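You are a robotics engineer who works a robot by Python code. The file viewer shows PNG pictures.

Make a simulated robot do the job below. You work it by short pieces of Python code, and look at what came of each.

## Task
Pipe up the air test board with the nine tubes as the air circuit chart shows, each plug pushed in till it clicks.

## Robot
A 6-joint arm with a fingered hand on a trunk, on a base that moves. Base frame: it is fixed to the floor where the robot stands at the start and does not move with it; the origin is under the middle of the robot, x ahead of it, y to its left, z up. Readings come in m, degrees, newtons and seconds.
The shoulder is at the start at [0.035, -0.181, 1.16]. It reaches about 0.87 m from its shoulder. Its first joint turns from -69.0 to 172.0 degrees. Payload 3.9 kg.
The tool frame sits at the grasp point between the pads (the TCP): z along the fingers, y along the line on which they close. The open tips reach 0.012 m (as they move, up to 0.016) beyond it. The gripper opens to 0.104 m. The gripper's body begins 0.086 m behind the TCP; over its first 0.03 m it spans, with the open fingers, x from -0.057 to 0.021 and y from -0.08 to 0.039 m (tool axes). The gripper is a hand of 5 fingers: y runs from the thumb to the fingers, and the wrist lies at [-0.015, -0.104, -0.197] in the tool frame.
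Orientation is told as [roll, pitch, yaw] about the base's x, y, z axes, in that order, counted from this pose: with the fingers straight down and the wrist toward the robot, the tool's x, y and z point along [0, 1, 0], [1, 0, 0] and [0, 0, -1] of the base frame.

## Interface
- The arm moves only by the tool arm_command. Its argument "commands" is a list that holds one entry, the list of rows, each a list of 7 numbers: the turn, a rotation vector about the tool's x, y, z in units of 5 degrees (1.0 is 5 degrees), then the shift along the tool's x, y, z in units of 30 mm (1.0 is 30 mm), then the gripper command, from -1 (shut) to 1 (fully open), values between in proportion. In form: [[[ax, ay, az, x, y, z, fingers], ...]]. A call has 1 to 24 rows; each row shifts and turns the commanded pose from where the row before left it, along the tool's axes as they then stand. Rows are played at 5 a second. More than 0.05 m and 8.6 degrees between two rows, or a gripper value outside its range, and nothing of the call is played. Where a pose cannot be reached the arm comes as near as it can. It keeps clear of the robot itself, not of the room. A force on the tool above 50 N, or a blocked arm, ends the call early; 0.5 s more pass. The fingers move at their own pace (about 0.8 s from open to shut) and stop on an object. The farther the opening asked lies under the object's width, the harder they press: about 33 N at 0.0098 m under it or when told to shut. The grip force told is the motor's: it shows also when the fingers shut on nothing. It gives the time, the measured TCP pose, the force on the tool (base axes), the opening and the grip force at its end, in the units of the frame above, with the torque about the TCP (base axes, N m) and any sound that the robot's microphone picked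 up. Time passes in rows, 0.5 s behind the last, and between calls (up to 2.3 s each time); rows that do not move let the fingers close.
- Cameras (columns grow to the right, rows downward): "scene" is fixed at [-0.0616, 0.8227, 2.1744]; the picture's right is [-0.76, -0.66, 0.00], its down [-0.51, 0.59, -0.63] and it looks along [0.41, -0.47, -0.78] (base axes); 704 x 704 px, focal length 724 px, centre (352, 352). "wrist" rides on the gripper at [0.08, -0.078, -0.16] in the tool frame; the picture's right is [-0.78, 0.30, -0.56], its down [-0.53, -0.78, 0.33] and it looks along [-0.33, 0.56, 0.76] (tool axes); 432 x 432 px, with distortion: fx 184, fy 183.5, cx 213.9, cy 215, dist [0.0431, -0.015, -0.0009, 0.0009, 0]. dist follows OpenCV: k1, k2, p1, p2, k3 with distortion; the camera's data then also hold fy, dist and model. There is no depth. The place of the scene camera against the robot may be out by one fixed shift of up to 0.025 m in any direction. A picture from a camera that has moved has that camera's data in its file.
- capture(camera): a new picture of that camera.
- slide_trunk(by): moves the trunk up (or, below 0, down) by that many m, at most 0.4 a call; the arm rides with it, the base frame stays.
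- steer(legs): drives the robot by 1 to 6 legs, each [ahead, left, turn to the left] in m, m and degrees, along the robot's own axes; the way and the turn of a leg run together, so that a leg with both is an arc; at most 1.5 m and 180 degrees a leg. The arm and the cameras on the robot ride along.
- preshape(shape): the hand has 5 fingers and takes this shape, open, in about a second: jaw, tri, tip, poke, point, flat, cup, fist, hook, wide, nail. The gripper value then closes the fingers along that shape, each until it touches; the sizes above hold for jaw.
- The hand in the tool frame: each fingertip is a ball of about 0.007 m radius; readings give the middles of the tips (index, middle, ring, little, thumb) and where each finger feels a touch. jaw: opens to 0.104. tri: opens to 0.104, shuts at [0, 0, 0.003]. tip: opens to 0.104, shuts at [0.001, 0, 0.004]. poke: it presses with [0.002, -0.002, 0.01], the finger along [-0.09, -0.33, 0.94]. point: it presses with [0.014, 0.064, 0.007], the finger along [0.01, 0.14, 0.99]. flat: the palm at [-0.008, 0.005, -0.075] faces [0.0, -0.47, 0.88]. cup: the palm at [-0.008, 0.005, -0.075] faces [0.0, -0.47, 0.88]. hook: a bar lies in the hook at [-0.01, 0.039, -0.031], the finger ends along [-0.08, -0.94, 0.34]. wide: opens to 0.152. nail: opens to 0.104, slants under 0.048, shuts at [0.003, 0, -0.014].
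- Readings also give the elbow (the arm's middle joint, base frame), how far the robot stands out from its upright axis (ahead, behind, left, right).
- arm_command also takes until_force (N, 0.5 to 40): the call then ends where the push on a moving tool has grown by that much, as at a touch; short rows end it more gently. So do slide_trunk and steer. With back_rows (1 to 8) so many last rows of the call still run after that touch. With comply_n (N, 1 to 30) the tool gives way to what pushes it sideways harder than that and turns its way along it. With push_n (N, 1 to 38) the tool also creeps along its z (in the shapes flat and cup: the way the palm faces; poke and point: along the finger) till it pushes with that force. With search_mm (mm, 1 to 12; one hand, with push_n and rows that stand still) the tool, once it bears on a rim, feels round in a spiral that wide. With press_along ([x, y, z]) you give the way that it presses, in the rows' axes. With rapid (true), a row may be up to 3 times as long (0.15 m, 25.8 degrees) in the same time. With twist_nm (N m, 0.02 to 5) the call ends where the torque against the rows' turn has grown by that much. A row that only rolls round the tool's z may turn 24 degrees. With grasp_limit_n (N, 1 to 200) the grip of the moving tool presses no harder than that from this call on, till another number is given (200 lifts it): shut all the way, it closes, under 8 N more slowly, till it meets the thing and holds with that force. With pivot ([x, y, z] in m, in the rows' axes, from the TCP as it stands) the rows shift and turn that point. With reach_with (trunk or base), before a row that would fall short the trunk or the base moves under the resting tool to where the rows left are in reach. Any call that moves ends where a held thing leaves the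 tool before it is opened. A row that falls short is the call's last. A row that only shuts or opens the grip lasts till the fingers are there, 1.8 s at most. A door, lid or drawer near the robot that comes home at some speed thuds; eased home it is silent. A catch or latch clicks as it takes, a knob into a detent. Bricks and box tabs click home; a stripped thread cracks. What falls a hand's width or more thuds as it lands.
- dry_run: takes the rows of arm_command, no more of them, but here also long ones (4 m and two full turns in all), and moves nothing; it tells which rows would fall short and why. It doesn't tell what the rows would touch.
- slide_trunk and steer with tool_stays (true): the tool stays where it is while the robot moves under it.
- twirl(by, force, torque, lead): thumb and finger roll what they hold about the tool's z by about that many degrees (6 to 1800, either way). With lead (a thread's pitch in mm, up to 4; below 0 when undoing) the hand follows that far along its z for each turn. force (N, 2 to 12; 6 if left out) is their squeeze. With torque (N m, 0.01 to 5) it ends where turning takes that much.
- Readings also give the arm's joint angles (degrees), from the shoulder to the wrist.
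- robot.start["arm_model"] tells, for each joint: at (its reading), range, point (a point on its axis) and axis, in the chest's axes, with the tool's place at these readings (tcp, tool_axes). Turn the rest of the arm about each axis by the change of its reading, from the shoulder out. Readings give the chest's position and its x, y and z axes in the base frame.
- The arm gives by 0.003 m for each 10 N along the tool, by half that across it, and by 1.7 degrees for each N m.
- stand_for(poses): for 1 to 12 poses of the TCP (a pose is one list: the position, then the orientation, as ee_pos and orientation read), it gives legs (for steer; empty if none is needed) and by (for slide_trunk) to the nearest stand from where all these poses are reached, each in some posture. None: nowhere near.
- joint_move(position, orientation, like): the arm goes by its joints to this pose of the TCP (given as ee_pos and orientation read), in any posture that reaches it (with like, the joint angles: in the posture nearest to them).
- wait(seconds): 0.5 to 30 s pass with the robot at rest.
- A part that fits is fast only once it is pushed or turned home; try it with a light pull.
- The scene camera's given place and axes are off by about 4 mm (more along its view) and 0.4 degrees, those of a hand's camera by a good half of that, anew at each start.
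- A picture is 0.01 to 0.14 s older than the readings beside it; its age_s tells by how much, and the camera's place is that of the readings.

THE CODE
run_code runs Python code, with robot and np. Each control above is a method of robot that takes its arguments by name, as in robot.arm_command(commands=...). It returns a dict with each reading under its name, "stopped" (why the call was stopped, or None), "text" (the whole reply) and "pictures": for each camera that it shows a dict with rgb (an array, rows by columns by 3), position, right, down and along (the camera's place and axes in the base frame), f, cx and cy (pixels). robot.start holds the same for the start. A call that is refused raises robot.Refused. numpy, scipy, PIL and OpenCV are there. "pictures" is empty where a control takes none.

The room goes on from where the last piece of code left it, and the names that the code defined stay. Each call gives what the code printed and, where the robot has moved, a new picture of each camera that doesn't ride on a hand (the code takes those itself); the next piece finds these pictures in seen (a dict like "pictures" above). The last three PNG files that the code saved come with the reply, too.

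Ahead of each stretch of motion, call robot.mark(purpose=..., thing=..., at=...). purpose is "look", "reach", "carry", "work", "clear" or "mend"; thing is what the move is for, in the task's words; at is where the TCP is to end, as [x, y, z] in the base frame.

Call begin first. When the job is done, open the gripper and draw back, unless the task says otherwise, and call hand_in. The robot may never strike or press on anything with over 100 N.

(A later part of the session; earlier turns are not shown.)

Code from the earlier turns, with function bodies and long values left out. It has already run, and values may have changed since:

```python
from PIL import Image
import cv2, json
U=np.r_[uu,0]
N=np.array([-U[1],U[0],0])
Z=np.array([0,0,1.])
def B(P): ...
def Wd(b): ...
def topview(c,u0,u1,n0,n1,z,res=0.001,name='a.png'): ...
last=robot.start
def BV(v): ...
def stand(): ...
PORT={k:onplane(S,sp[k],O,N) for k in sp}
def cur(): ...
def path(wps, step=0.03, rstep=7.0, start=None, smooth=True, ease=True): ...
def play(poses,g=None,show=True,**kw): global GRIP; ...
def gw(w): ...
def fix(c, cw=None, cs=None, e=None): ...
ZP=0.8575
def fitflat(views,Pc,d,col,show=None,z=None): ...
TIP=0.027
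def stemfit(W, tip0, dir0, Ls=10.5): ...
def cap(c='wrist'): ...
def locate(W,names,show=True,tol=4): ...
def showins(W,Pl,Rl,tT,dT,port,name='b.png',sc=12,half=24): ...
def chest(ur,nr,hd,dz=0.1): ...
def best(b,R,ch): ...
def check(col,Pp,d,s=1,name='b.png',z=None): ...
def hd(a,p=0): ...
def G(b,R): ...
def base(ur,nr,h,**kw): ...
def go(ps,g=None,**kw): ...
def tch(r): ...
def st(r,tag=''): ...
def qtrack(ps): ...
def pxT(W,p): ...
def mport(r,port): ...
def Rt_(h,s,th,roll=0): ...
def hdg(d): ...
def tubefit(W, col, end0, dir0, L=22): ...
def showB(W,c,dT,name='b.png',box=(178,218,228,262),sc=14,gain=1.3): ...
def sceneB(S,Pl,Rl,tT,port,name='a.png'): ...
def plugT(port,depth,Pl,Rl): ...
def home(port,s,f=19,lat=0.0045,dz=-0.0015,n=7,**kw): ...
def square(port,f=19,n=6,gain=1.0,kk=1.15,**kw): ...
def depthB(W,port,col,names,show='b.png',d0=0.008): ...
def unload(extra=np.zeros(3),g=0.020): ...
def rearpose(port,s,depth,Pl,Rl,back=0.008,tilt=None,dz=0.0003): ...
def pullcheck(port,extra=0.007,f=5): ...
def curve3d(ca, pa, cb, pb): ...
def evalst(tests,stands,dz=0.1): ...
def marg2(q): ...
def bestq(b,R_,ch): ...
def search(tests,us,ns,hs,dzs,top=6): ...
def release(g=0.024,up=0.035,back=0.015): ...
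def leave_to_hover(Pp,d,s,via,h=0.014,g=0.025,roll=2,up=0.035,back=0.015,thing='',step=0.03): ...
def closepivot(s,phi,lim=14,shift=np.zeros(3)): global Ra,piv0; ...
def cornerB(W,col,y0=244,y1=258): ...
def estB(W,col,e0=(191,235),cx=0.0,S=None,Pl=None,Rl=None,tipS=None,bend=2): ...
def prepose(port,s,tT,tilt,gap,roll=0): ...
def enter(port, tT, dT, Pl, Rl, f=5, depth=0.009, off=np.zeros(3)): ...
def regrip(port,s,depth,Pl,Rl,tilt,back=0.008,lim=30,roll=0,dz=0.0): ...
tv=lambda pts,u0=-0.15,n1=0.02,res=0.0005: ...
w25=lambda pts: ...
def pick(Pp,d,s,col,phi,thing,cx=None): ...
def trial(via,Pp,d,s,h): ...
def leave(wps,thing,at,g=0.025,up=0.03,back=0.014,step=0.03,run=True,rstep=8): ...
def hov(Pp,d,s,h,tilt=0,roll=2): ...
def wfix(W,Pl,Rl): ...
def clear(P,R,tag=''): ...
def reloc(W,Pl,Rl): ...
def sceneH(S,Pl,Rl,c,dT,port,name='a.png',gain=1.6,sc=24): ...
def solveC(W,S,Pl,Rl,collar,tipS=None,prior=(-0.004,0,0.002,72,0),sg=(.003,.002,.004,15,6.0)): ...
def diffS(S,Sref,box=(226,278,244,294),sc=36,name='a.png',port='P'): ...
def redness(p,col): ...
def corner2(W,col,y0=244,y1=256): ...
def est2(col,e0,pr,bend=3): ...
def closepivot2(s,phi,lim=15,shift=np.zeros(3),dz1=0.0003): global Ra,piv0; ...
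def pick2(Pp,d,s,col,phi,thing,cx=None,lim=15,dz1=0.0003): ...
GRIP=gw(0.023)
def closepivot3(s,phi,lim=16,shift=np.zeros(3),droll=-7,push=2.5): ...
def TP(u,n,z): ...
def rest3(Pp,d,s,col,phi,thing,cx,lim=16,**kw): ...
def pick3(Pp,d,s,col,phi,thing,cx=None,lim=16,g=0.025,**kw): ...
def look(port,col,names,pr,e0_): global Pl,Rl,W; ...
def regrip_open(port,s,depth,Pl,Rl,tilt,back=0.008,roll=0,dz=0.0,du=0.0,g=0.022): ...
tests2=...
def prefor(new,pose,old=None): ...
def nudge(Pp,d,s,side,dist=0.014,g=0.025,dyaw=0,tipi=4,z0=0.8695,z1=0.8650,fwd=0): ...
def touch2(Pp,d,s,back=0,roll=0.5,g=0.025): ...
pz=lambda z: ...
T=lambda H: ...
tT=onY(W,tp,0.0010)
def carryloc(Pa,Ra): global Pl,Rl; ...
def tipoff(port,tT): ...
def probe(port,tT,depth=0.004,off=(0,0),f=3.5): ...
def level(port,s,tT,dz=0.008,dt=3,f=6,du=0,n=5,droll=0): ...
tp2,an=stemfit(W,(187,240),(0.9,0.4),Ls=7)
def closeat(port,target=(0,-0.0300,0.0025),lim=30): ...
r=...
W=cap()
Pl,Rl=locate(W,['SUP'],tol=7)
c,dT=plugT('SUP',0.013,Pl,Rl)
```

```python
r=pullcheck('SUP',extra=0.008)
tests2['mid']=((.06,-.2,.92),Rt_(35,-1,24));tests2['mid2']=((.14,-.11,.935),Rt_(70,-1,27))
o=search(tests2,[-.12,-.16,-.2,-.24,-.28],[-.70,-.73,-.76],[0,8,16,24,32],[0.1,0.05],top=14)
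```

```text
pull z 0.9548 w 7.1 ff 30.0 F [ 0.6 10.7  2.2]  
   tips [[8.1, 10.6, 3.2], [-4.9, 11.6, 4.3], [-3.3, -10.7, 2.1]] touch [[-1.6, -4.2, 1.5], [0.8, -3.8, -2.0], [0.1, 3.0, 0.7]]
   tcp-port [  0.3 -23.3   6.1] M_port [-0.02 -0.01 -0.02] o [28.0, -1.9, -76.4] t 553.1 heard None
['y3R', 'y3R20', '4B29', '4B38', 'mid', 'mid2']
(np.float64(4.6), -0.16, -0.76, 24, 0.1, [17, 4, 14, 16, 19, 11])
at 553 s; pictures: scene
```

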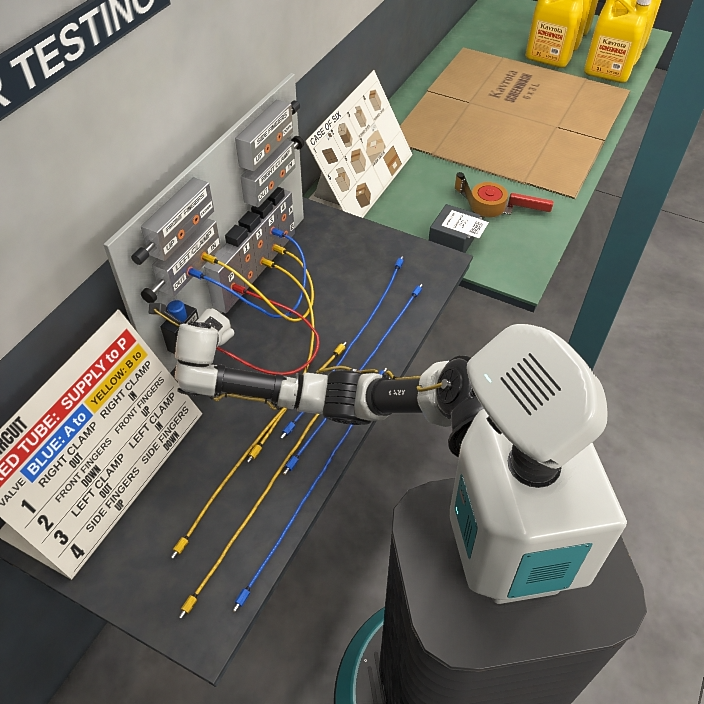

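```python
t3={'4B29':tests2['4B29'],'4B38':tests2['4B38'],'mid2':tests2['mid2'],'b2R':((.277,-.273,ZP),Rt_(8,-1,0)),'b2R20':((.277,-.273,ZP+.01),Rt_(8,-1,20)),'4A29':((.165,-.035,.984),Rt_(90,-1,29)),'4A38':((.165,-.015,.984),Rt_(90,-1,38))}
o=search(t3,[-.1,-.13,-.16,-.2],[-.70,-.72,-.75],[-8,-4,0,4,8],[0.1],top=8)
t4={k:tests2[k] for k in ('y3R','y3R20')}
o=search(t4,[-.22,-.26,-.3,-.34,-.38],[-.72,-.75,-.78],[0,6,12],[0.1],top=10)
```

```text
['4B29', '4B38', 'mid2', 'b2R', 'b2R20', '4A29', '4A38']
(np.float64(21.6), -0.1, -0.72, 4, 0.1, [21, 23, 30, 28, 24, 23, 30])
(np.float64(21.4), -0.1, -0.7, 0, 0.1, [26, 27, 25, 27, 23, 21, 28])
(np.float64(21.1), -0.1, -0.7, 4, 0.1, [27, 29, 29, 25, 21, 21, 29])
(np.float64(19.9), -0.13, -0.7, 0, 0.1, [19, 22, 28, 30, 25, 21, 28])
(np.float64(17.9), -0.1, -0.7, -4, 0.1, [17, 20, 19, 29, 26, 22, 23])
(np.float64(17.6), -0.13, -0.7, 4, 0.1, [27, 27, 31, 17, 23, 21, 29])
(np.float64(15.9), -0.1, -0.72, 8, 0.1, [28, 28, 33, 15, 22, 23, 31])
(np.float64(14.1), -0.13, -0.72, 4, 0.1, [14, 17, 31, 24, 26, 22, 25])
['y3R', 'y3R20']
(np.float64(30.4), -0.38, -0.78, 12, 0.1, [30, 32])
(np.float64(27.0), -0.34, -0.78, 12, 0.1, [28, 26])
(np.float64(26.6), -0.38, -0.75, 6, 0.1, [28, 26])
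(np.float64(25.6), -0.38, -0.78, 6, 0.1, [34, 25])
(np.float64(24.8), -0.38, -0.75, 12, 0.1, [24, 26])
(np.float64(22.9), -0.34, -0.75, 12, 0.1, [22, 26])
(np.float64(22.8), -0.38, -0.72, 6, 0.1, [22, 25])
(np.float64(19.9), -0.38, -0.72, 12, 0.1, [19, 21])
(np.float64(18.3), -0.3, -0.78, 12, 0.1, [27, 18])
(np.float64(17.8), -0.38, -0.72, 0, 0.1, [26, 17])
at 553 s; pictures: none, as the robot has not moved
```

```python
NEW=(-.31,-.775,12);old=stand()
for b in [(-.22,-.25,1.0),(-.17,-.26,1.0),(-.12,-.27,0.99),(-.07,-.27,0.98)]:
  for h,tl in ((-7,0),(-7,-15),(-30,-15),(-45,-20)):
    R_=Rt_(h,-1,tl);res=[]
    for a in (0,.5,1):
        stn=old+(np.array(NEW)-old)*a;m=best(b,R_,chest(*stn));res.append((m[0],None if m[1] is None else np.round(m[1][[1,3,5]]).astype(int).tolist()))
    print(b,h,tl,res)
```

```text
(-0.22, -0.25, 1.0) -7 0 [(-99, None), (10, [36, 130, -104]), (8, [-15, 113, -101])]
(-0.22, -0.25, 1.0) -7 -15 [(-99, None), (-99, None), (12, [-4, 120, -102])]
(-0.22, -0.25, 1.0) -30 -15 [(-99, None), (11, [37, 132, -102]), (7, [-16, 116, -98])]
(-0.22, -0.25, 1.0) -45 -20 [(-99, None), (7, [25, 131, -107]), (2, [-20, 114, -93])]
(-0.17, -0.26, 1.0) -7 0 [(-99, None), (-99, None), (9, [-4, 119, -106])]
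(-0.17, -0.26, 1.0) -7 -15 [(-99, None), (-99, None), (12, [10, 125, -102])]
(-0.17, -0.26, 1.0) -30 -15 [(-99, None), (-99, None), (12, [-4, 122, -103])]
(-0.17, -0.26, 1.0) -45 -20 [(-99, None), (-99, None), (13, [-10, 120, -99])]
(-0.12, -0.27, 0.99) -7 0 [(-99, None), (-99, None), (9, [10, 124, -106])]
(-0.12, -0.27, 0.99) -7 -15 [(-99, None), (-99, None), (15, [30, 129, -93])]
(-0.12, -0.27, 0.99) -30 -15 [(-99, None), (-99, None), (12, [10, 126, -103])]
(-0.12, -0.27, 0.99) -45 -20 [(-99, None), (-99, None), (13, [4, 125, -101])]
(-0.07, -0.27, 0.98) -7 0 [(-99, None), (-99, None), (15, [27, 125, -99])]
(-0.07, -0.27, 0.98) -7 -15 [(-99, None), (-99, None), (16, [52, 127, -75])]
(-0.07, -0.27, 0.98) -30 -15 [(-99, None), (-99, None), (16, [29, 127, -96])]
(-0.07, -0.27, 0.98) -45 -20 [(-99, None), (-99, None), (16, [21, 127, -99])]
at 553 s; pictures: none, as the robot has not moved
```

```python
Pp=Wd([-.052,-.273,ZP]);d=hd(-7)
ph=prefor(NEW,hov(Pp,d,-1,0.13,-5));print(B(ph[0]))
wps=[G((-.27,-.11,1.0),Rt_(110,1,22)),G((-.34,-.18,1.0),Rt_(155,1,14)),ph]
r=leave(wps,'yellow tube, right plug',Pp)
if r and not r['stopped']:
    base(*NEW);print(B(cur()[0]))
    W=cap();topview(fix(W),-0.2,0.06,-0.36,-0.18,ZP,0.0003,'b.png')
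```

```text
[-0.4336 -0.22    0.9915]
18 rows; margins [21, 21, 18, 13, 10, 8, 9, 13, 18, 10, 19, 17, 16, 15, 13, 15, 15, 16] q2 min 33 err 31.1
not run would fall short: row 11, 12 (row 11: the arm can't take that pose from this posture; short by 0.014 m and 7.0 degrees; another posture of the arm reaches the last pose; with reach_with the robot look
at 553 s; pictures: scene
```

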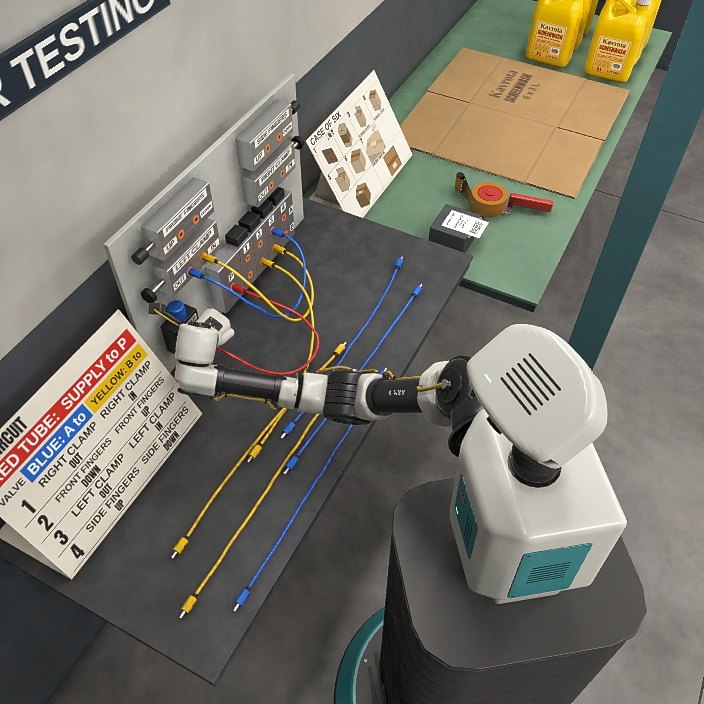

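```python
wps=[G((-.31,-.12,1.0),Rt_(105,1,22)),G((-.40,-.19,1.0),Rt_(145,1,12)),ph]
r=leave(wps,'yellow tube, right plug',Pp)
if r and not r['stopped']:
    base(*NEW);print(B(cur()[0]))
    W=cap();topview(fix(W),-0.2,0.06,-0.36,-0.18,ZP,0.0003,'b.png')
```

```text
20 rows; margins [21, 21, 18, 13, 9, 5, 2, 1, 2, 2, 2, 3, 3, 6, 8, 12, 15, 16, 16, 16] q2 min 27 err 0.2
t 558.1 B [-0.4324 -0.2196  0.9915] o [5.1, 2.5, 31.3] F(u,n,z) [0.7 0.7 0.4] w 0.0234 ff 0.0 q [  8  44 127  32 -94  43] | stop: None {"joints allow a turn about the tool's z of": [30.0, -110.0]}
t 560.5 B [-0.0513 -0.2729  0.9926] o [5.0, 2.4, 6.7] F(u,n,z) [-0.4 -0.5 -0.1] w 0.0234 ff 0.1 q [  8  44 127  32 -94  43] | stop: None {}
stand [-0.3109 -0.7813 12.1323]
[-0.0513 -0.2729  0.9926]
at 561 s; pictures: scene, b.png
```

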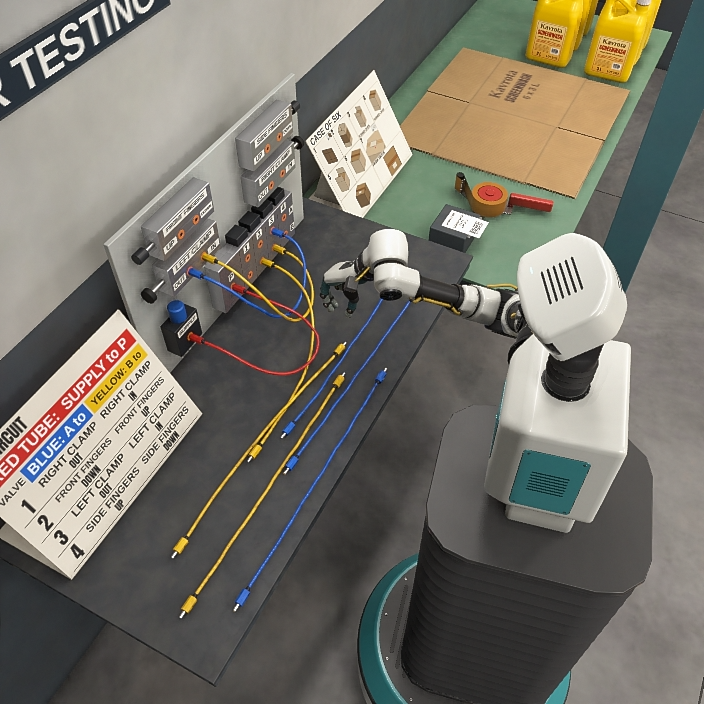

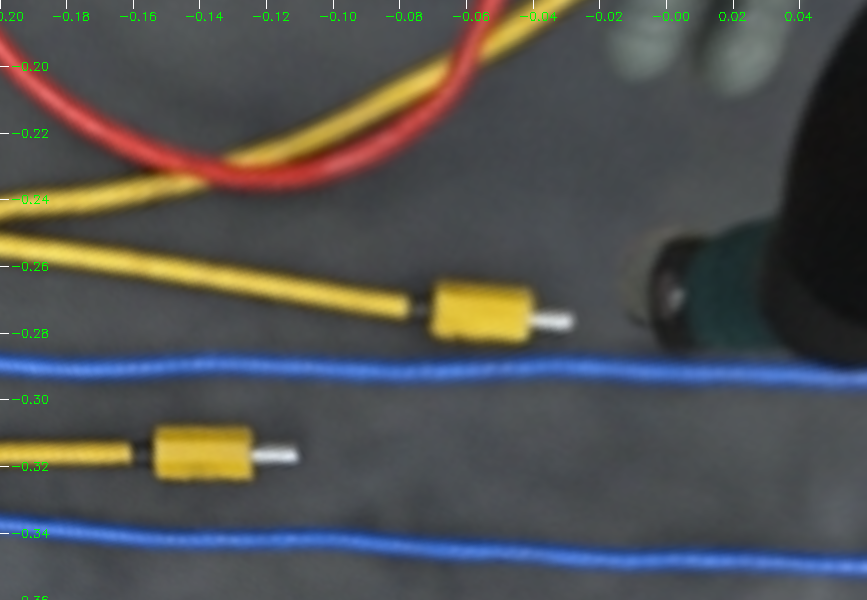

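```python
Pp,d=fitflat([W],Wd([-.0555,-.274,ZP]),hd(-5),'y',show='a.png');print(B(Pp),hdg(d))
side=np.cross(Z,d);print(BV(side))
r=go(path([hov(Pp,d,-1,0.06,-2),hov(Pp+0.002*side,d,-1,0.02,0)],step=0.03),gw(0.025))
W,P_,d_=check('y',Pp,d,-1,'a.png');print(B(P_),hdg(d_));topview(fix(W),-0.13,0.02,-0.33,-0.22,ZP,0.0002,'b.png')
```

```text
[-0.056  -0.2738  0.8575] -4.72703563449153
[ 0.0824  0.9966 -0.    ]
t 562.1 B [-0.055  -0.2708  0.8813] o [-0.2, 2.1, 9.3] F(u,n,z) [-0.4 -0.2  0.5] w 0.0234 ff 0.0 q [  3  26 115  13 -83  26] | stop: None {"joints allow a turn about the tool's z of": [80.0, -110.0]}
   plug vs pinch: fwd 0.0009 y -0.0006 up -0.0205 yaw 1.6
[-0.0548 -0.2727  0.8575] -2.860161513662075
at 562 s; pictures: scene, a.png, b.png
```

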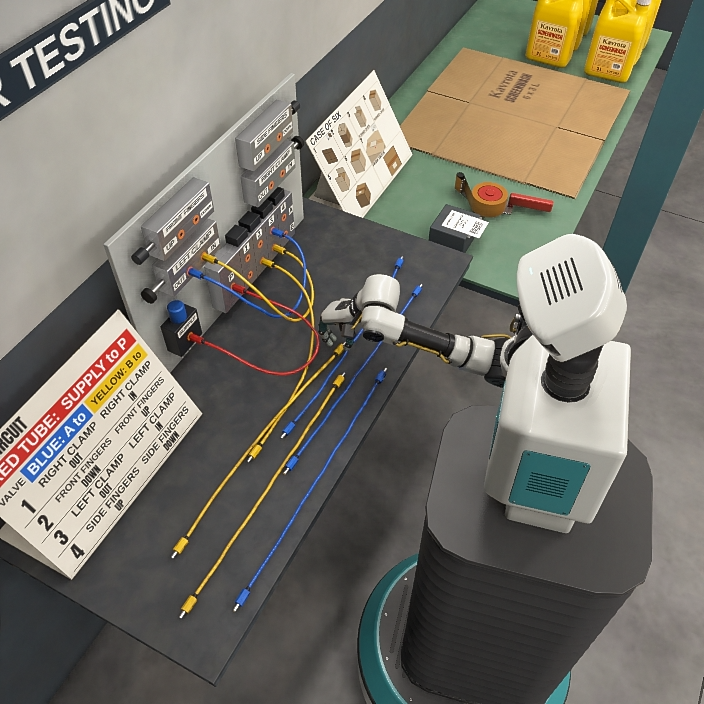

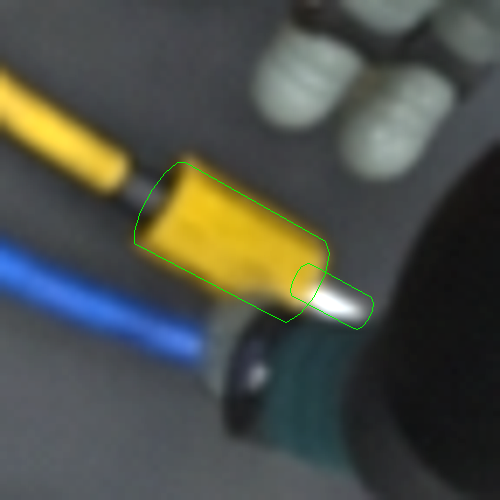

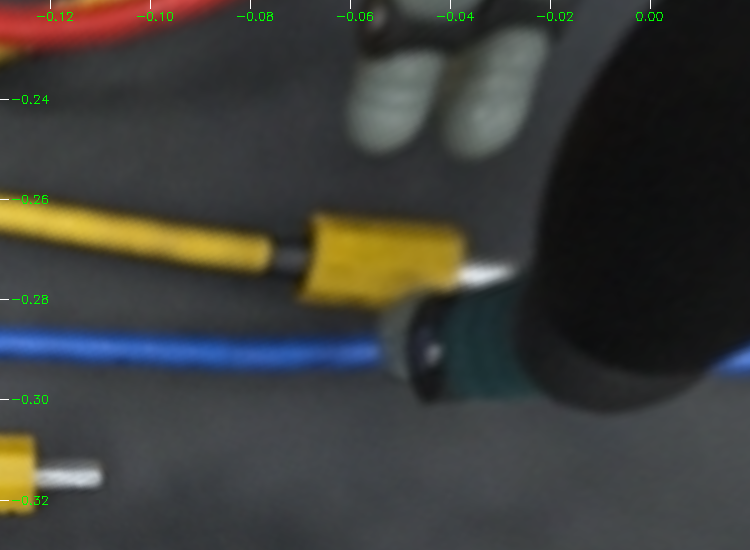

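```python
Pp=Wd([-.0548,-.2730,ZP]);d=hd(-4.5);side=np.cross(Z,d)
r=nudge(Pp,d,-1,side,0.013,dyaw=3)
W,P_,d_=check('y',Pp+0.013*side,hd(0),-1,'a.png');print(B(P_),hdg(d_));topview(fix(W),-0.13,0.02,-0.33,-0.22,ZP,0.0002,'b.png')
```

```text
nudge z 0.8638 w 23.4 ff 0.0 F [ 0.1 -0.   1.1]  
   tips [[9.0, 18.2, 4.3], [-9.5, 20.0, 3.8], [-1.3, -21.4, 2.7]] touch [None, None, None]
   plug vs pinch: fwd 0.0007 y -0.0050 up -0.0040 yaw 6.3
[-0.0528 -0.2584  0.8575] 4.387712089120657
at 564 s; pictures: scene, a.png, b.png
```

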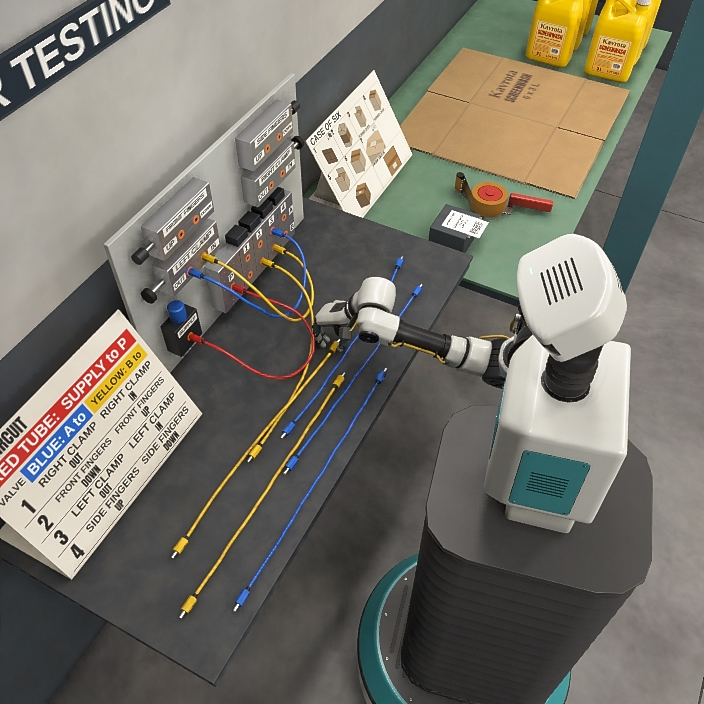

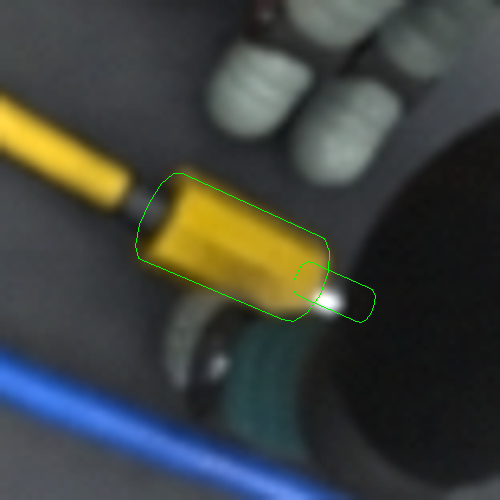

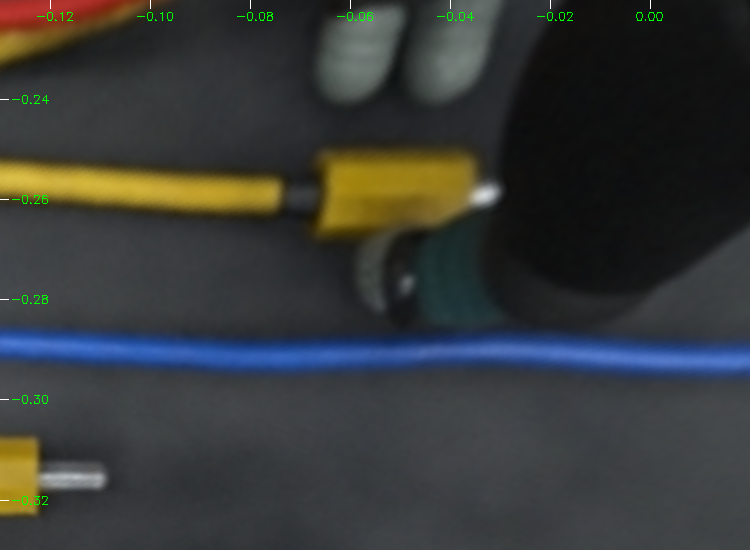

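```python
Pp=Wd([-.0527,-.2588,ZP]);d=hd(1.5)
Ws=pick3(Pp,d,-1,'y',20,'yellow tube, right plug',lim=16,g=0.025)
pr=(np.array([.0005,-.0007,.0052]),13,0)
```

```text
touch z 0.8634 w 23.9 ff 0.0 F [-0.5  0.4  0.7] stopped in row 3: the force on the tool changed by 
   tips [[8.5, 20.1, 4.3], [-9.5, 20.0, 3.8], [0.3, -21.0, 2.1]] touch [None, None, None]
   in hand c [ 1.7 -0.   5.5] theta 0.2 yaw -2.2 world pitch 0.0
close z 0.8622 w 9.4 ff 5.0 F [ 0.9 -0.6  2.1]  
   tips [[8.9, 12.6, 3.4], [-8.2, 13.8, 3.9], [0.1, -13.5, 3.4]] touch [[-1.2, -3.5, 2.8], [-0.7, -6.6, 0.7], [-0.5, 5.2, 0.3]]
pivot z 0.8649 w 8.2 ff 4.7 F [-1.5 -0.1  1.6]  
   tips [[8.9, 11.9, 5.0], [-8.2, 13.8, 3.9], [0.2, -12.5, 2.9]] touch [[0.5, -4.3, 1.2], [-0.4, -5.7, -0.1], [-0.1, 5.0, 1.7]]
   o [-20.0, -6.6, 15.1]
firm z 0.8692 w 7.3 ff 16.1 F [-0.5  0.5 -0.1]  
   tips [[8.5, 10.7, 3.2], [-8.8, 12.2, 3.5], [0.2, -12.5, 2.9]] touch [[-0.1, -3.4, 0.6], [-0.4, -4.2, 1.3], [-0.3, 4.0, 0.7]]
at 569 s; pictures: scene, a.png, b.png
```

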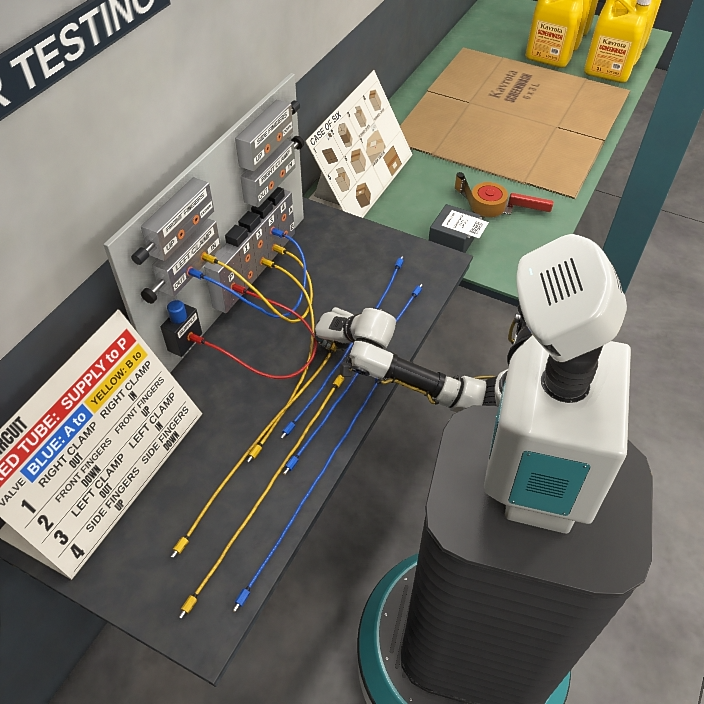

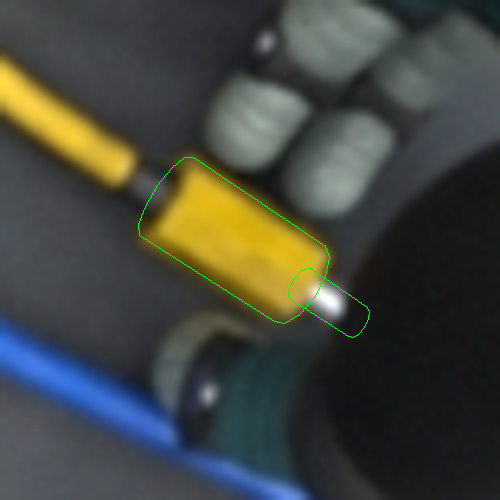

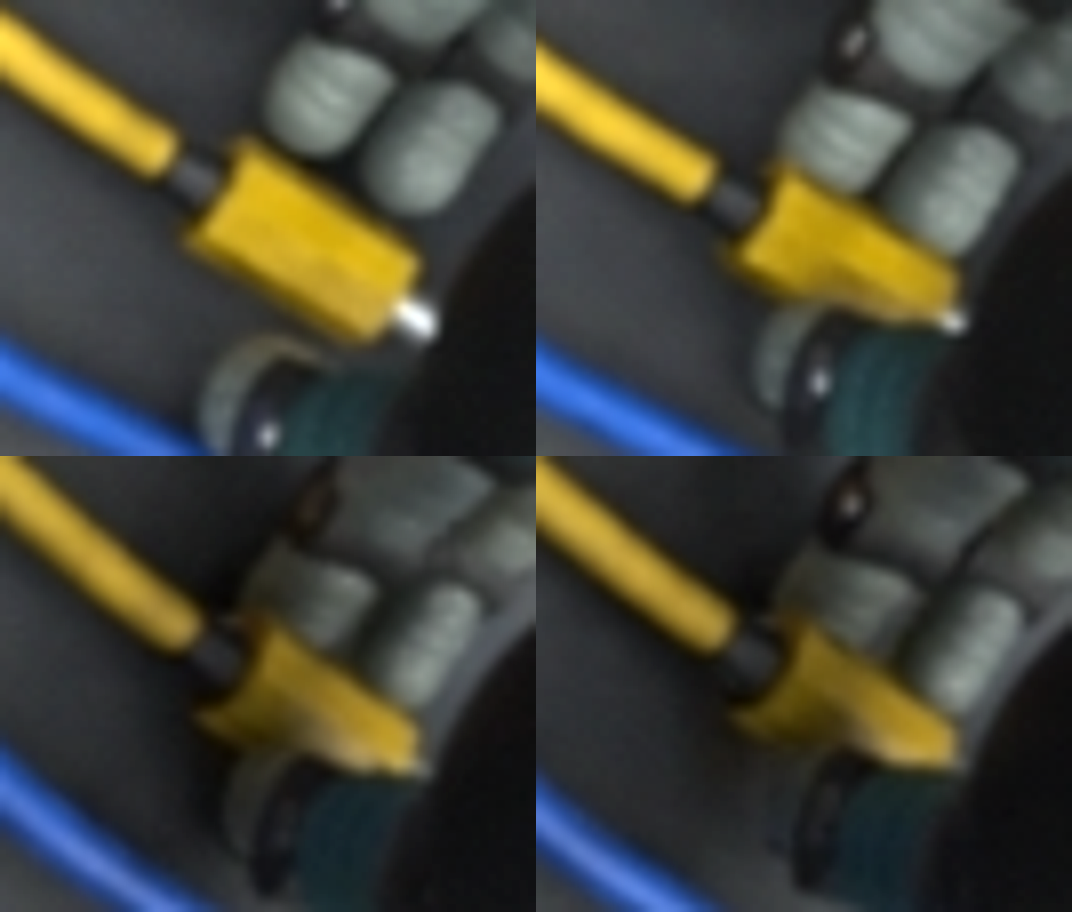

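```python
pr=(.0005,-.0003,.005,12,0)
W,e0,c,dT=est2('y',(189,236),pr,bend=1)
robot.mark(purpose='carry',thing='yellow plug to 4B',at=(PORT['4B']-0.035*N).tolist())
P,R=cur();NEW=(-.115,-.717,4)
r=go(path([G((-.045,-.256,.882),Rt_(5,-1,20,-5)),G((-.03,-.25,.895),Rt_(12,-1,20,-3))],step=0.015,rstep=5),-1)
base(*NEW);tch(last)
W,e0,c,dT=est2('y',e0,pr,bend=1);showB(W,c,dT)
```

```text
end [188.2 237.2] ang 36.6 corner 217.3 c [-0.7 -1.3  5.6] theta 12.8 yaw 3.0 tip [-27.    0.1  11.6] res [ 0.1 -0.9 -1.1 -0.1]
t 569.8 B [-0.0323 -0.2481  0.9003] o [-20.2, -2.9, 26.1] F(u,n,z) [ 0.4 -1.1 -0.3] w 0.0073 ff 15.4 q [  4  23 114   2 -77   1] | stop: None {'touch': [[0.0093, 0.0079, 0.0037], [-0.0087, 0.0078, 0.0038], None, None, [-0.0007, -0.0081, 0.003]], "joints allow a turn about the tool's z of": [120.0, -90.0]}
t 572.1 B [ 0.2389 -0.2297  0.8975] o [-20.2, -2.9, 17.9] F(u,n,z) [-0.3  0.6 -0.8] w 0.0073 ff 16.0 q [  4  23 114   2 -77   1] | stop: None {'touch': [[0.0085, 0.0071, 0.0039], [-0.0081, 0.0074, 0.0036], None, None, [-0.0004, -0.0083, 0.0031]]}
stand [-0.115  -0.7154  4.2323]
   tips [[8.5, 10.7, 3.2], [-8.8, 12.2, 3.5], [0.2, -12.5, 2.9]] touch [[0.0, -3.6, 0.7], [0.7, -4.8, 0.1], [-0.6, 4.2, 0.2]]
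   end [188.6 237.1] ang 32.9 corner 217.1 c [-0.5 -1.1  5.5] theta 14.4 yaw 4.0 tip [-26.6   0.8  12.2] res [-0.1 -0.7  0.   0.1]
at 572 s; pictures: scene, b.png
```

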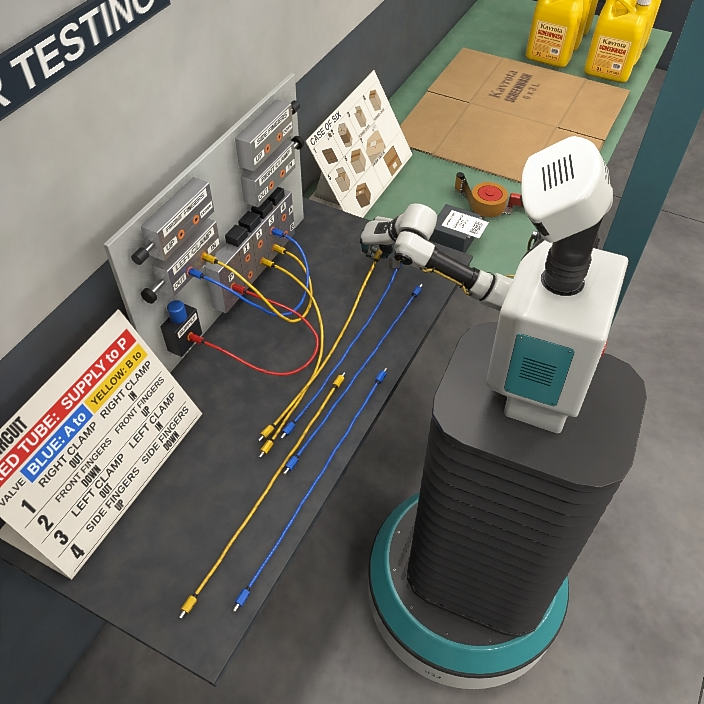

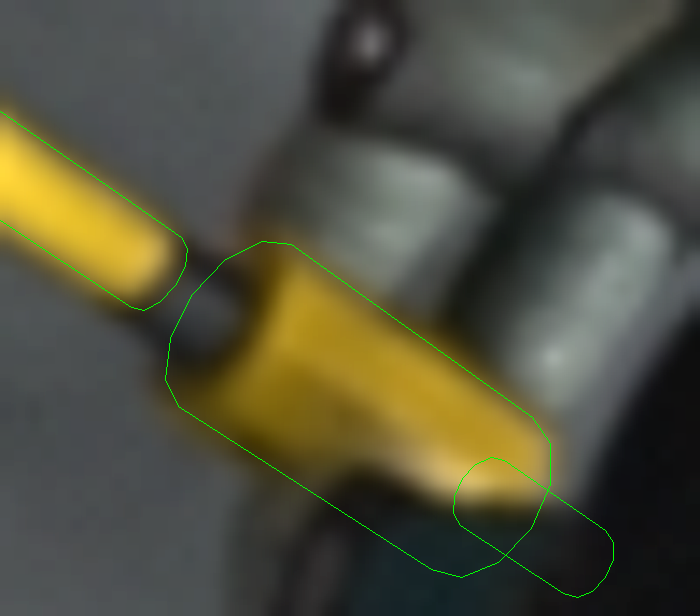

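```python
tT=c+TIP*dT
pre=prepose('4B',-1,tT,29,0.009,-7)
wps=[G((.225,-.17,.91),Rt_(38,-1,23,-4)),G((.185,-.10,.925),Rt_(72,-1,27,-6)),(pre[0]-0.02*N,pre[1]),pre]
ps=path(wps,step=0.025,rstep=6);tr=qtrack(ps);print(len(ps),[t[2] for t in tr])
r=go(ps,-1);tch(r)
pr=(*c,14,2)
e0,c,dT=look('4B','y',['4A','4B','3A','2A'][:2],pr,e0);showB(W,c,dT)
Image.fromarray(cv2.resize(W['rgb'][120:380,100:360],None,fx=3.4,fy=3.4,interpolation=cv2.INTER_CUBIC)).save('a.png')
```

```text
17 [30, 30, 31, 32, 33, 35, 37, 39, 42, 45, 43, 40, 37, 34, 31, 28, 22]
t 576.9 B [ 0.1641 -0.0372  0.9272] o [-29.1, -7.1, 103.5] F(u,n,z) [ 0.4  0.4 -0.7] w 0.0074 ff 16.0 q [  53   24   50   63  -84 -106] | stop: None {'touch': [[0.0091, 0.0065, 0.0043], [-0.0083, 0.0068, 0.0041], None, None, [-0.0007, -0.0083, 0.004]], "joints allow a turn about the tool's z of": [240.0, -10.0]}
   tips [[8.5, 10.7, 3.2], [-8.8, 12.2, 3.5], [0.2, -12.5, 2.9]] touch [[0.6, -4.2, 1.1], [0.5, -5.4, 0.6], [-0.9, 4.2, 1.1]]
   end [188.3 236.9] ang 39.7 corner 216.3 c [-0.4 -1.7  6.1] theta 15.6 yaw 2.0 tip [-26.4  -0.7  13.4] res [ 0.3 -0.4 -1.3  0.1]

      tip-port [-0.3 -7.7  0.3] dir [-0.    0.97  0.24] tcp [ -1.4 -37.3  -0.7]
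at 577 s; pictures: scene, b.png, a.png
```

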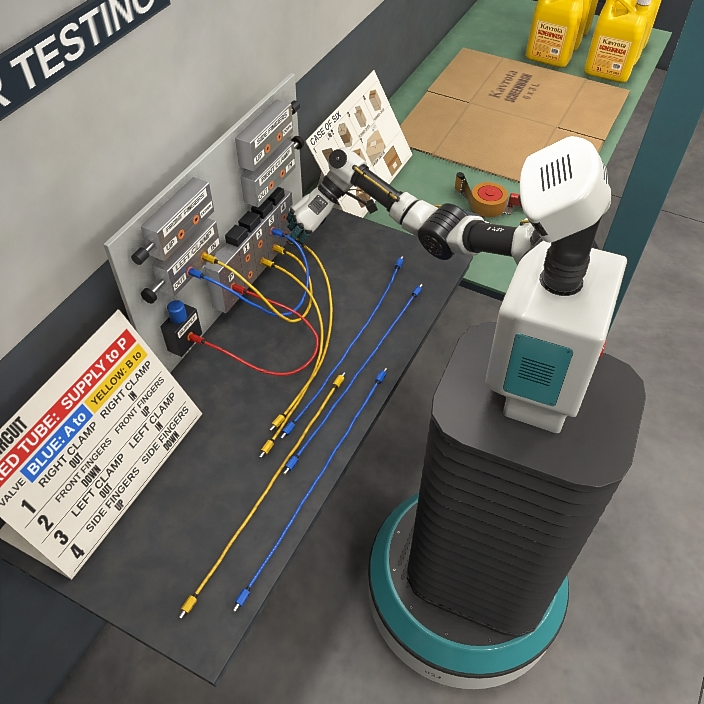

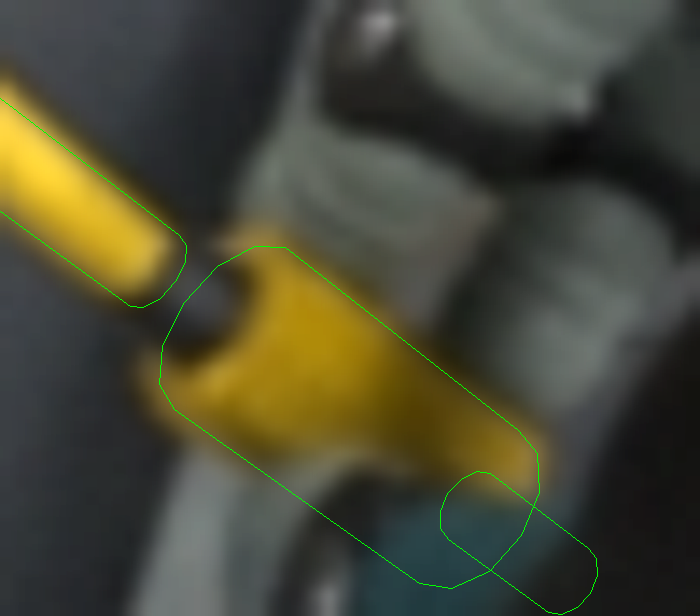

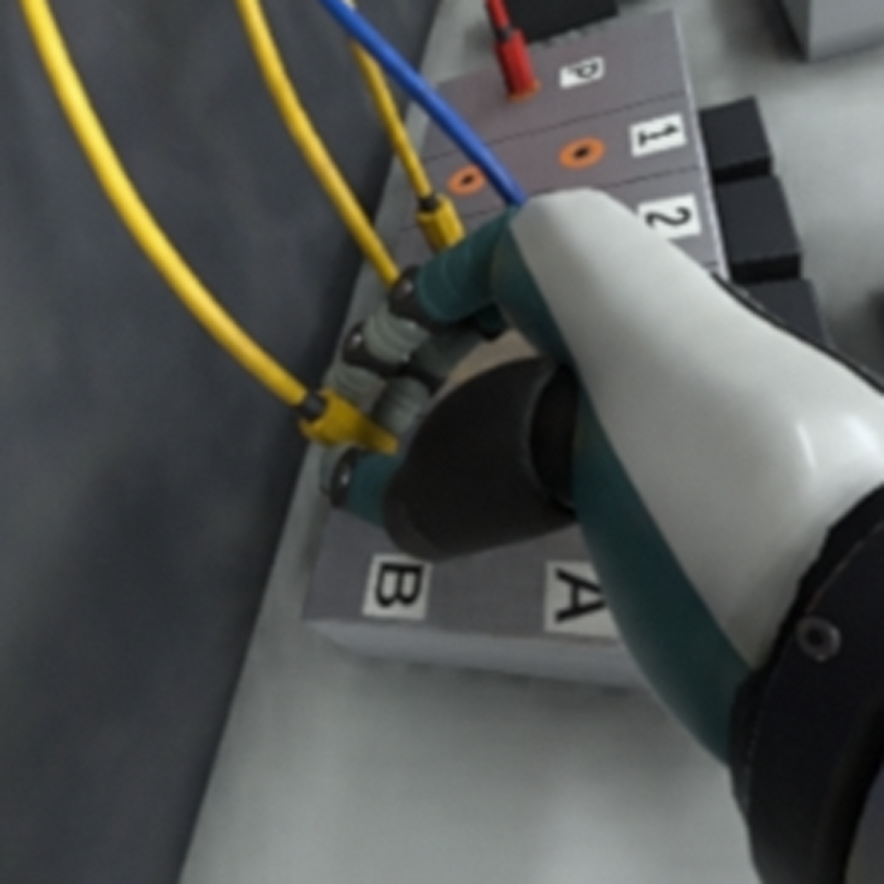

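```python
Image.fromarray(cv2.resize(W['rgb'],None,fx=2,fy=2,interpolation=cv2.INTER_CUBIC)).save('a.png')
Pl,Rl=locate(W,['1A','1B','RC_OUT','RC_IN'],tol=7);tT=np.array([-.0266,-.0001,.0122]);print(tipoff('4B',tT))
sceneH(cap('scene'),Pl,Rl,tT-TIP*dT,dT,'4B',name='b.png')
```

```text
1A ([0.91, -0.19], np.float64(1.3)); 1B ([0.42, 0.12], np.float64(1.31)); RC_OUT None; RC_IN None; 
loc-read [-0.0006 -0.0005 -0.001 ] rms px 0.24
[-1.1 -8.5  0.7]
at 579 s; pictures: a.png, b.png
```

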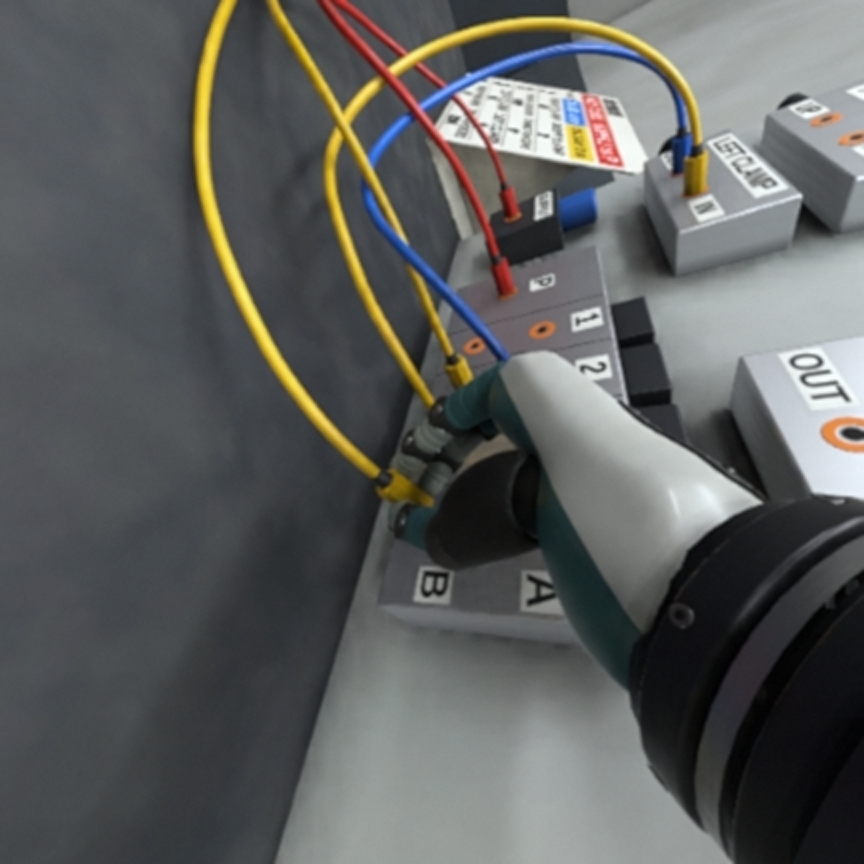

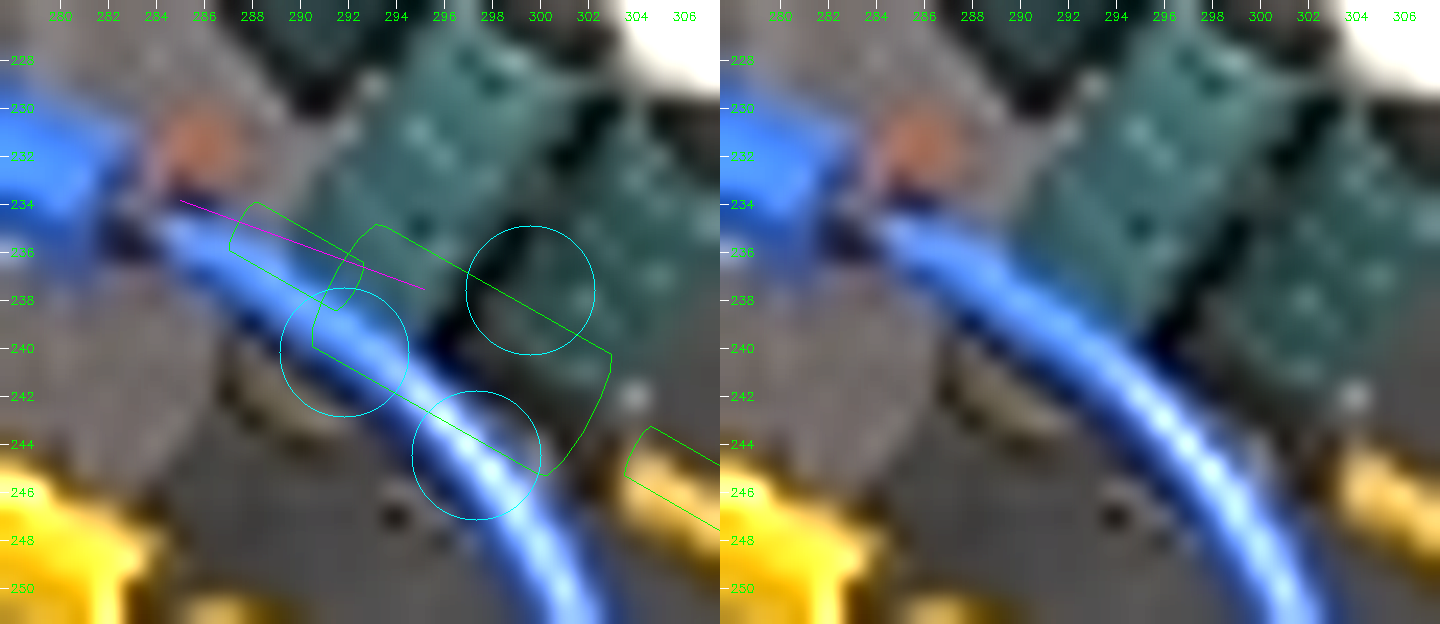

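```python
robot.mark(purpose='work',thing='yellow plug into 4B',at=(PORT['4B']-0.017*N).tolist())
r=probe('4B',tT,0.004,(-0.0003,-0.0010))
print(r.get('touch'))
W=cap();Pl,Rl=locate(W,['1A','1B'],tol=7);print(tipoff('4B',tT));showB(W,tT-TIP*dT,dT)
```

```text
probe z 0.9267 w 5.7 ff 16.0 F [ 0.1 -2.   0. ] stopped in row 4: the force on the tool changed by 
   tips [[9.7, 12.5, 5.2], [-9.1, 11.1, 3.8], [-0.5, -10.8, 2.7]] touch [[-1.0, -4.7, -1.5], [0.7, -4.4, 1.9], [-0.7, 4.2, 0.7]]
   tip-port [-1.3 -1.   0.1]
   tcp-port [ -1.3 -29.6  -1.1] M_port [-0.02 -0.02 -0.02] o [-29.0, -7.1, 103.5] t 579.9 heard None
[[0.0087, 0.0078, 0.0037], [-0.0084, 0.0067, 0.0057], None, None, [-0.0012, -0.0066, 0.0034]]
1A ([1.12, 0.32], np.float64(1.3)); 1B ([0.96, 0.46], np.float64(1.37)); 
loc-read [-0.0003 -0.0009 -0.0022] rms px 0.1
[-1.2 -1.4 -1.1]
at 580 s; pictures: scene, b.png
```

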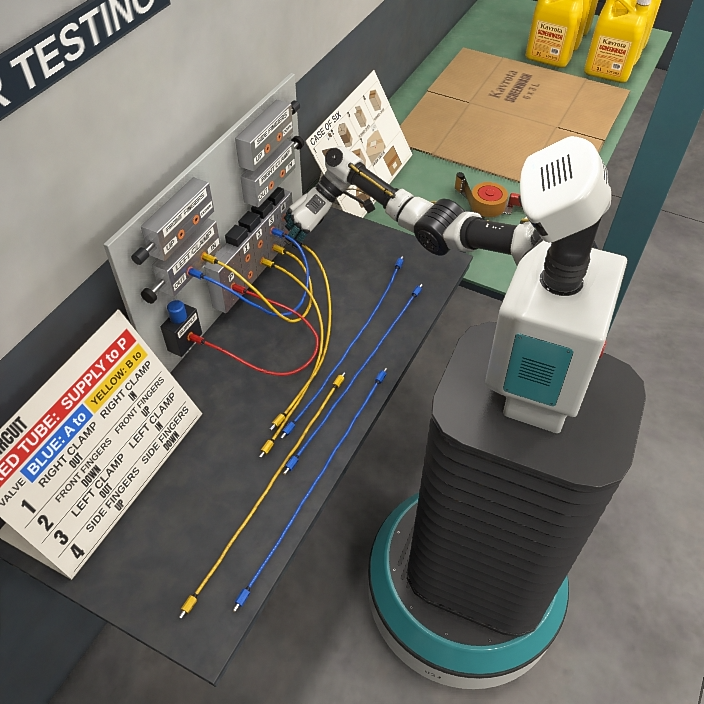

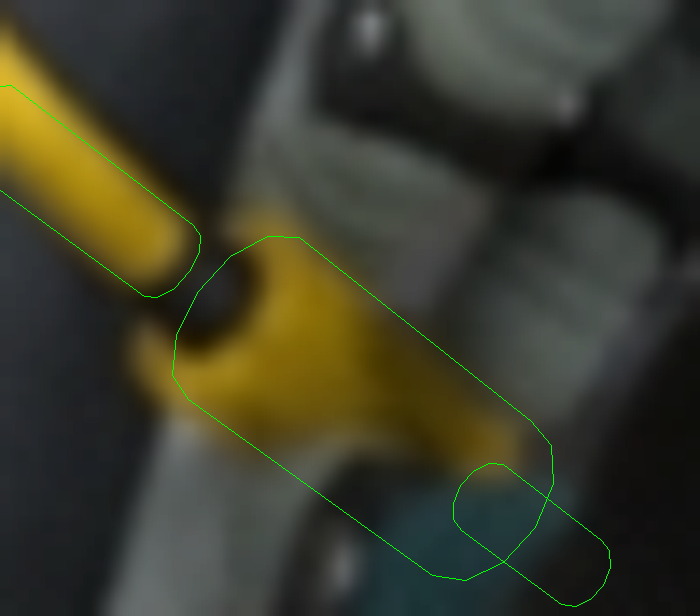

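```python
pr=(*c,18,1)
e0,c,dT=look('4B','y',['1A','1B'],pr,e0);showB(W,c,dT)
sceneH(cap('scene'),Pl,Rl,c,dT,'4B',name='a.png')
```

```text
end [189.6 236.3] ang 44.4 corner 214.7 c [ 0.1 -2.   6.7] theta 22.0 yaw 0.4 tip [-24.9  -1.9  16.8] res [ 0.2 -0.2 -0.9  0.1]

      tip-port [ 0.  -0.6 -6.2] dir [0.01 0.99 0.12] tcp [ -1.6 -30.5  -3.4]
at 580 s; pictures: b.png, a.png
```

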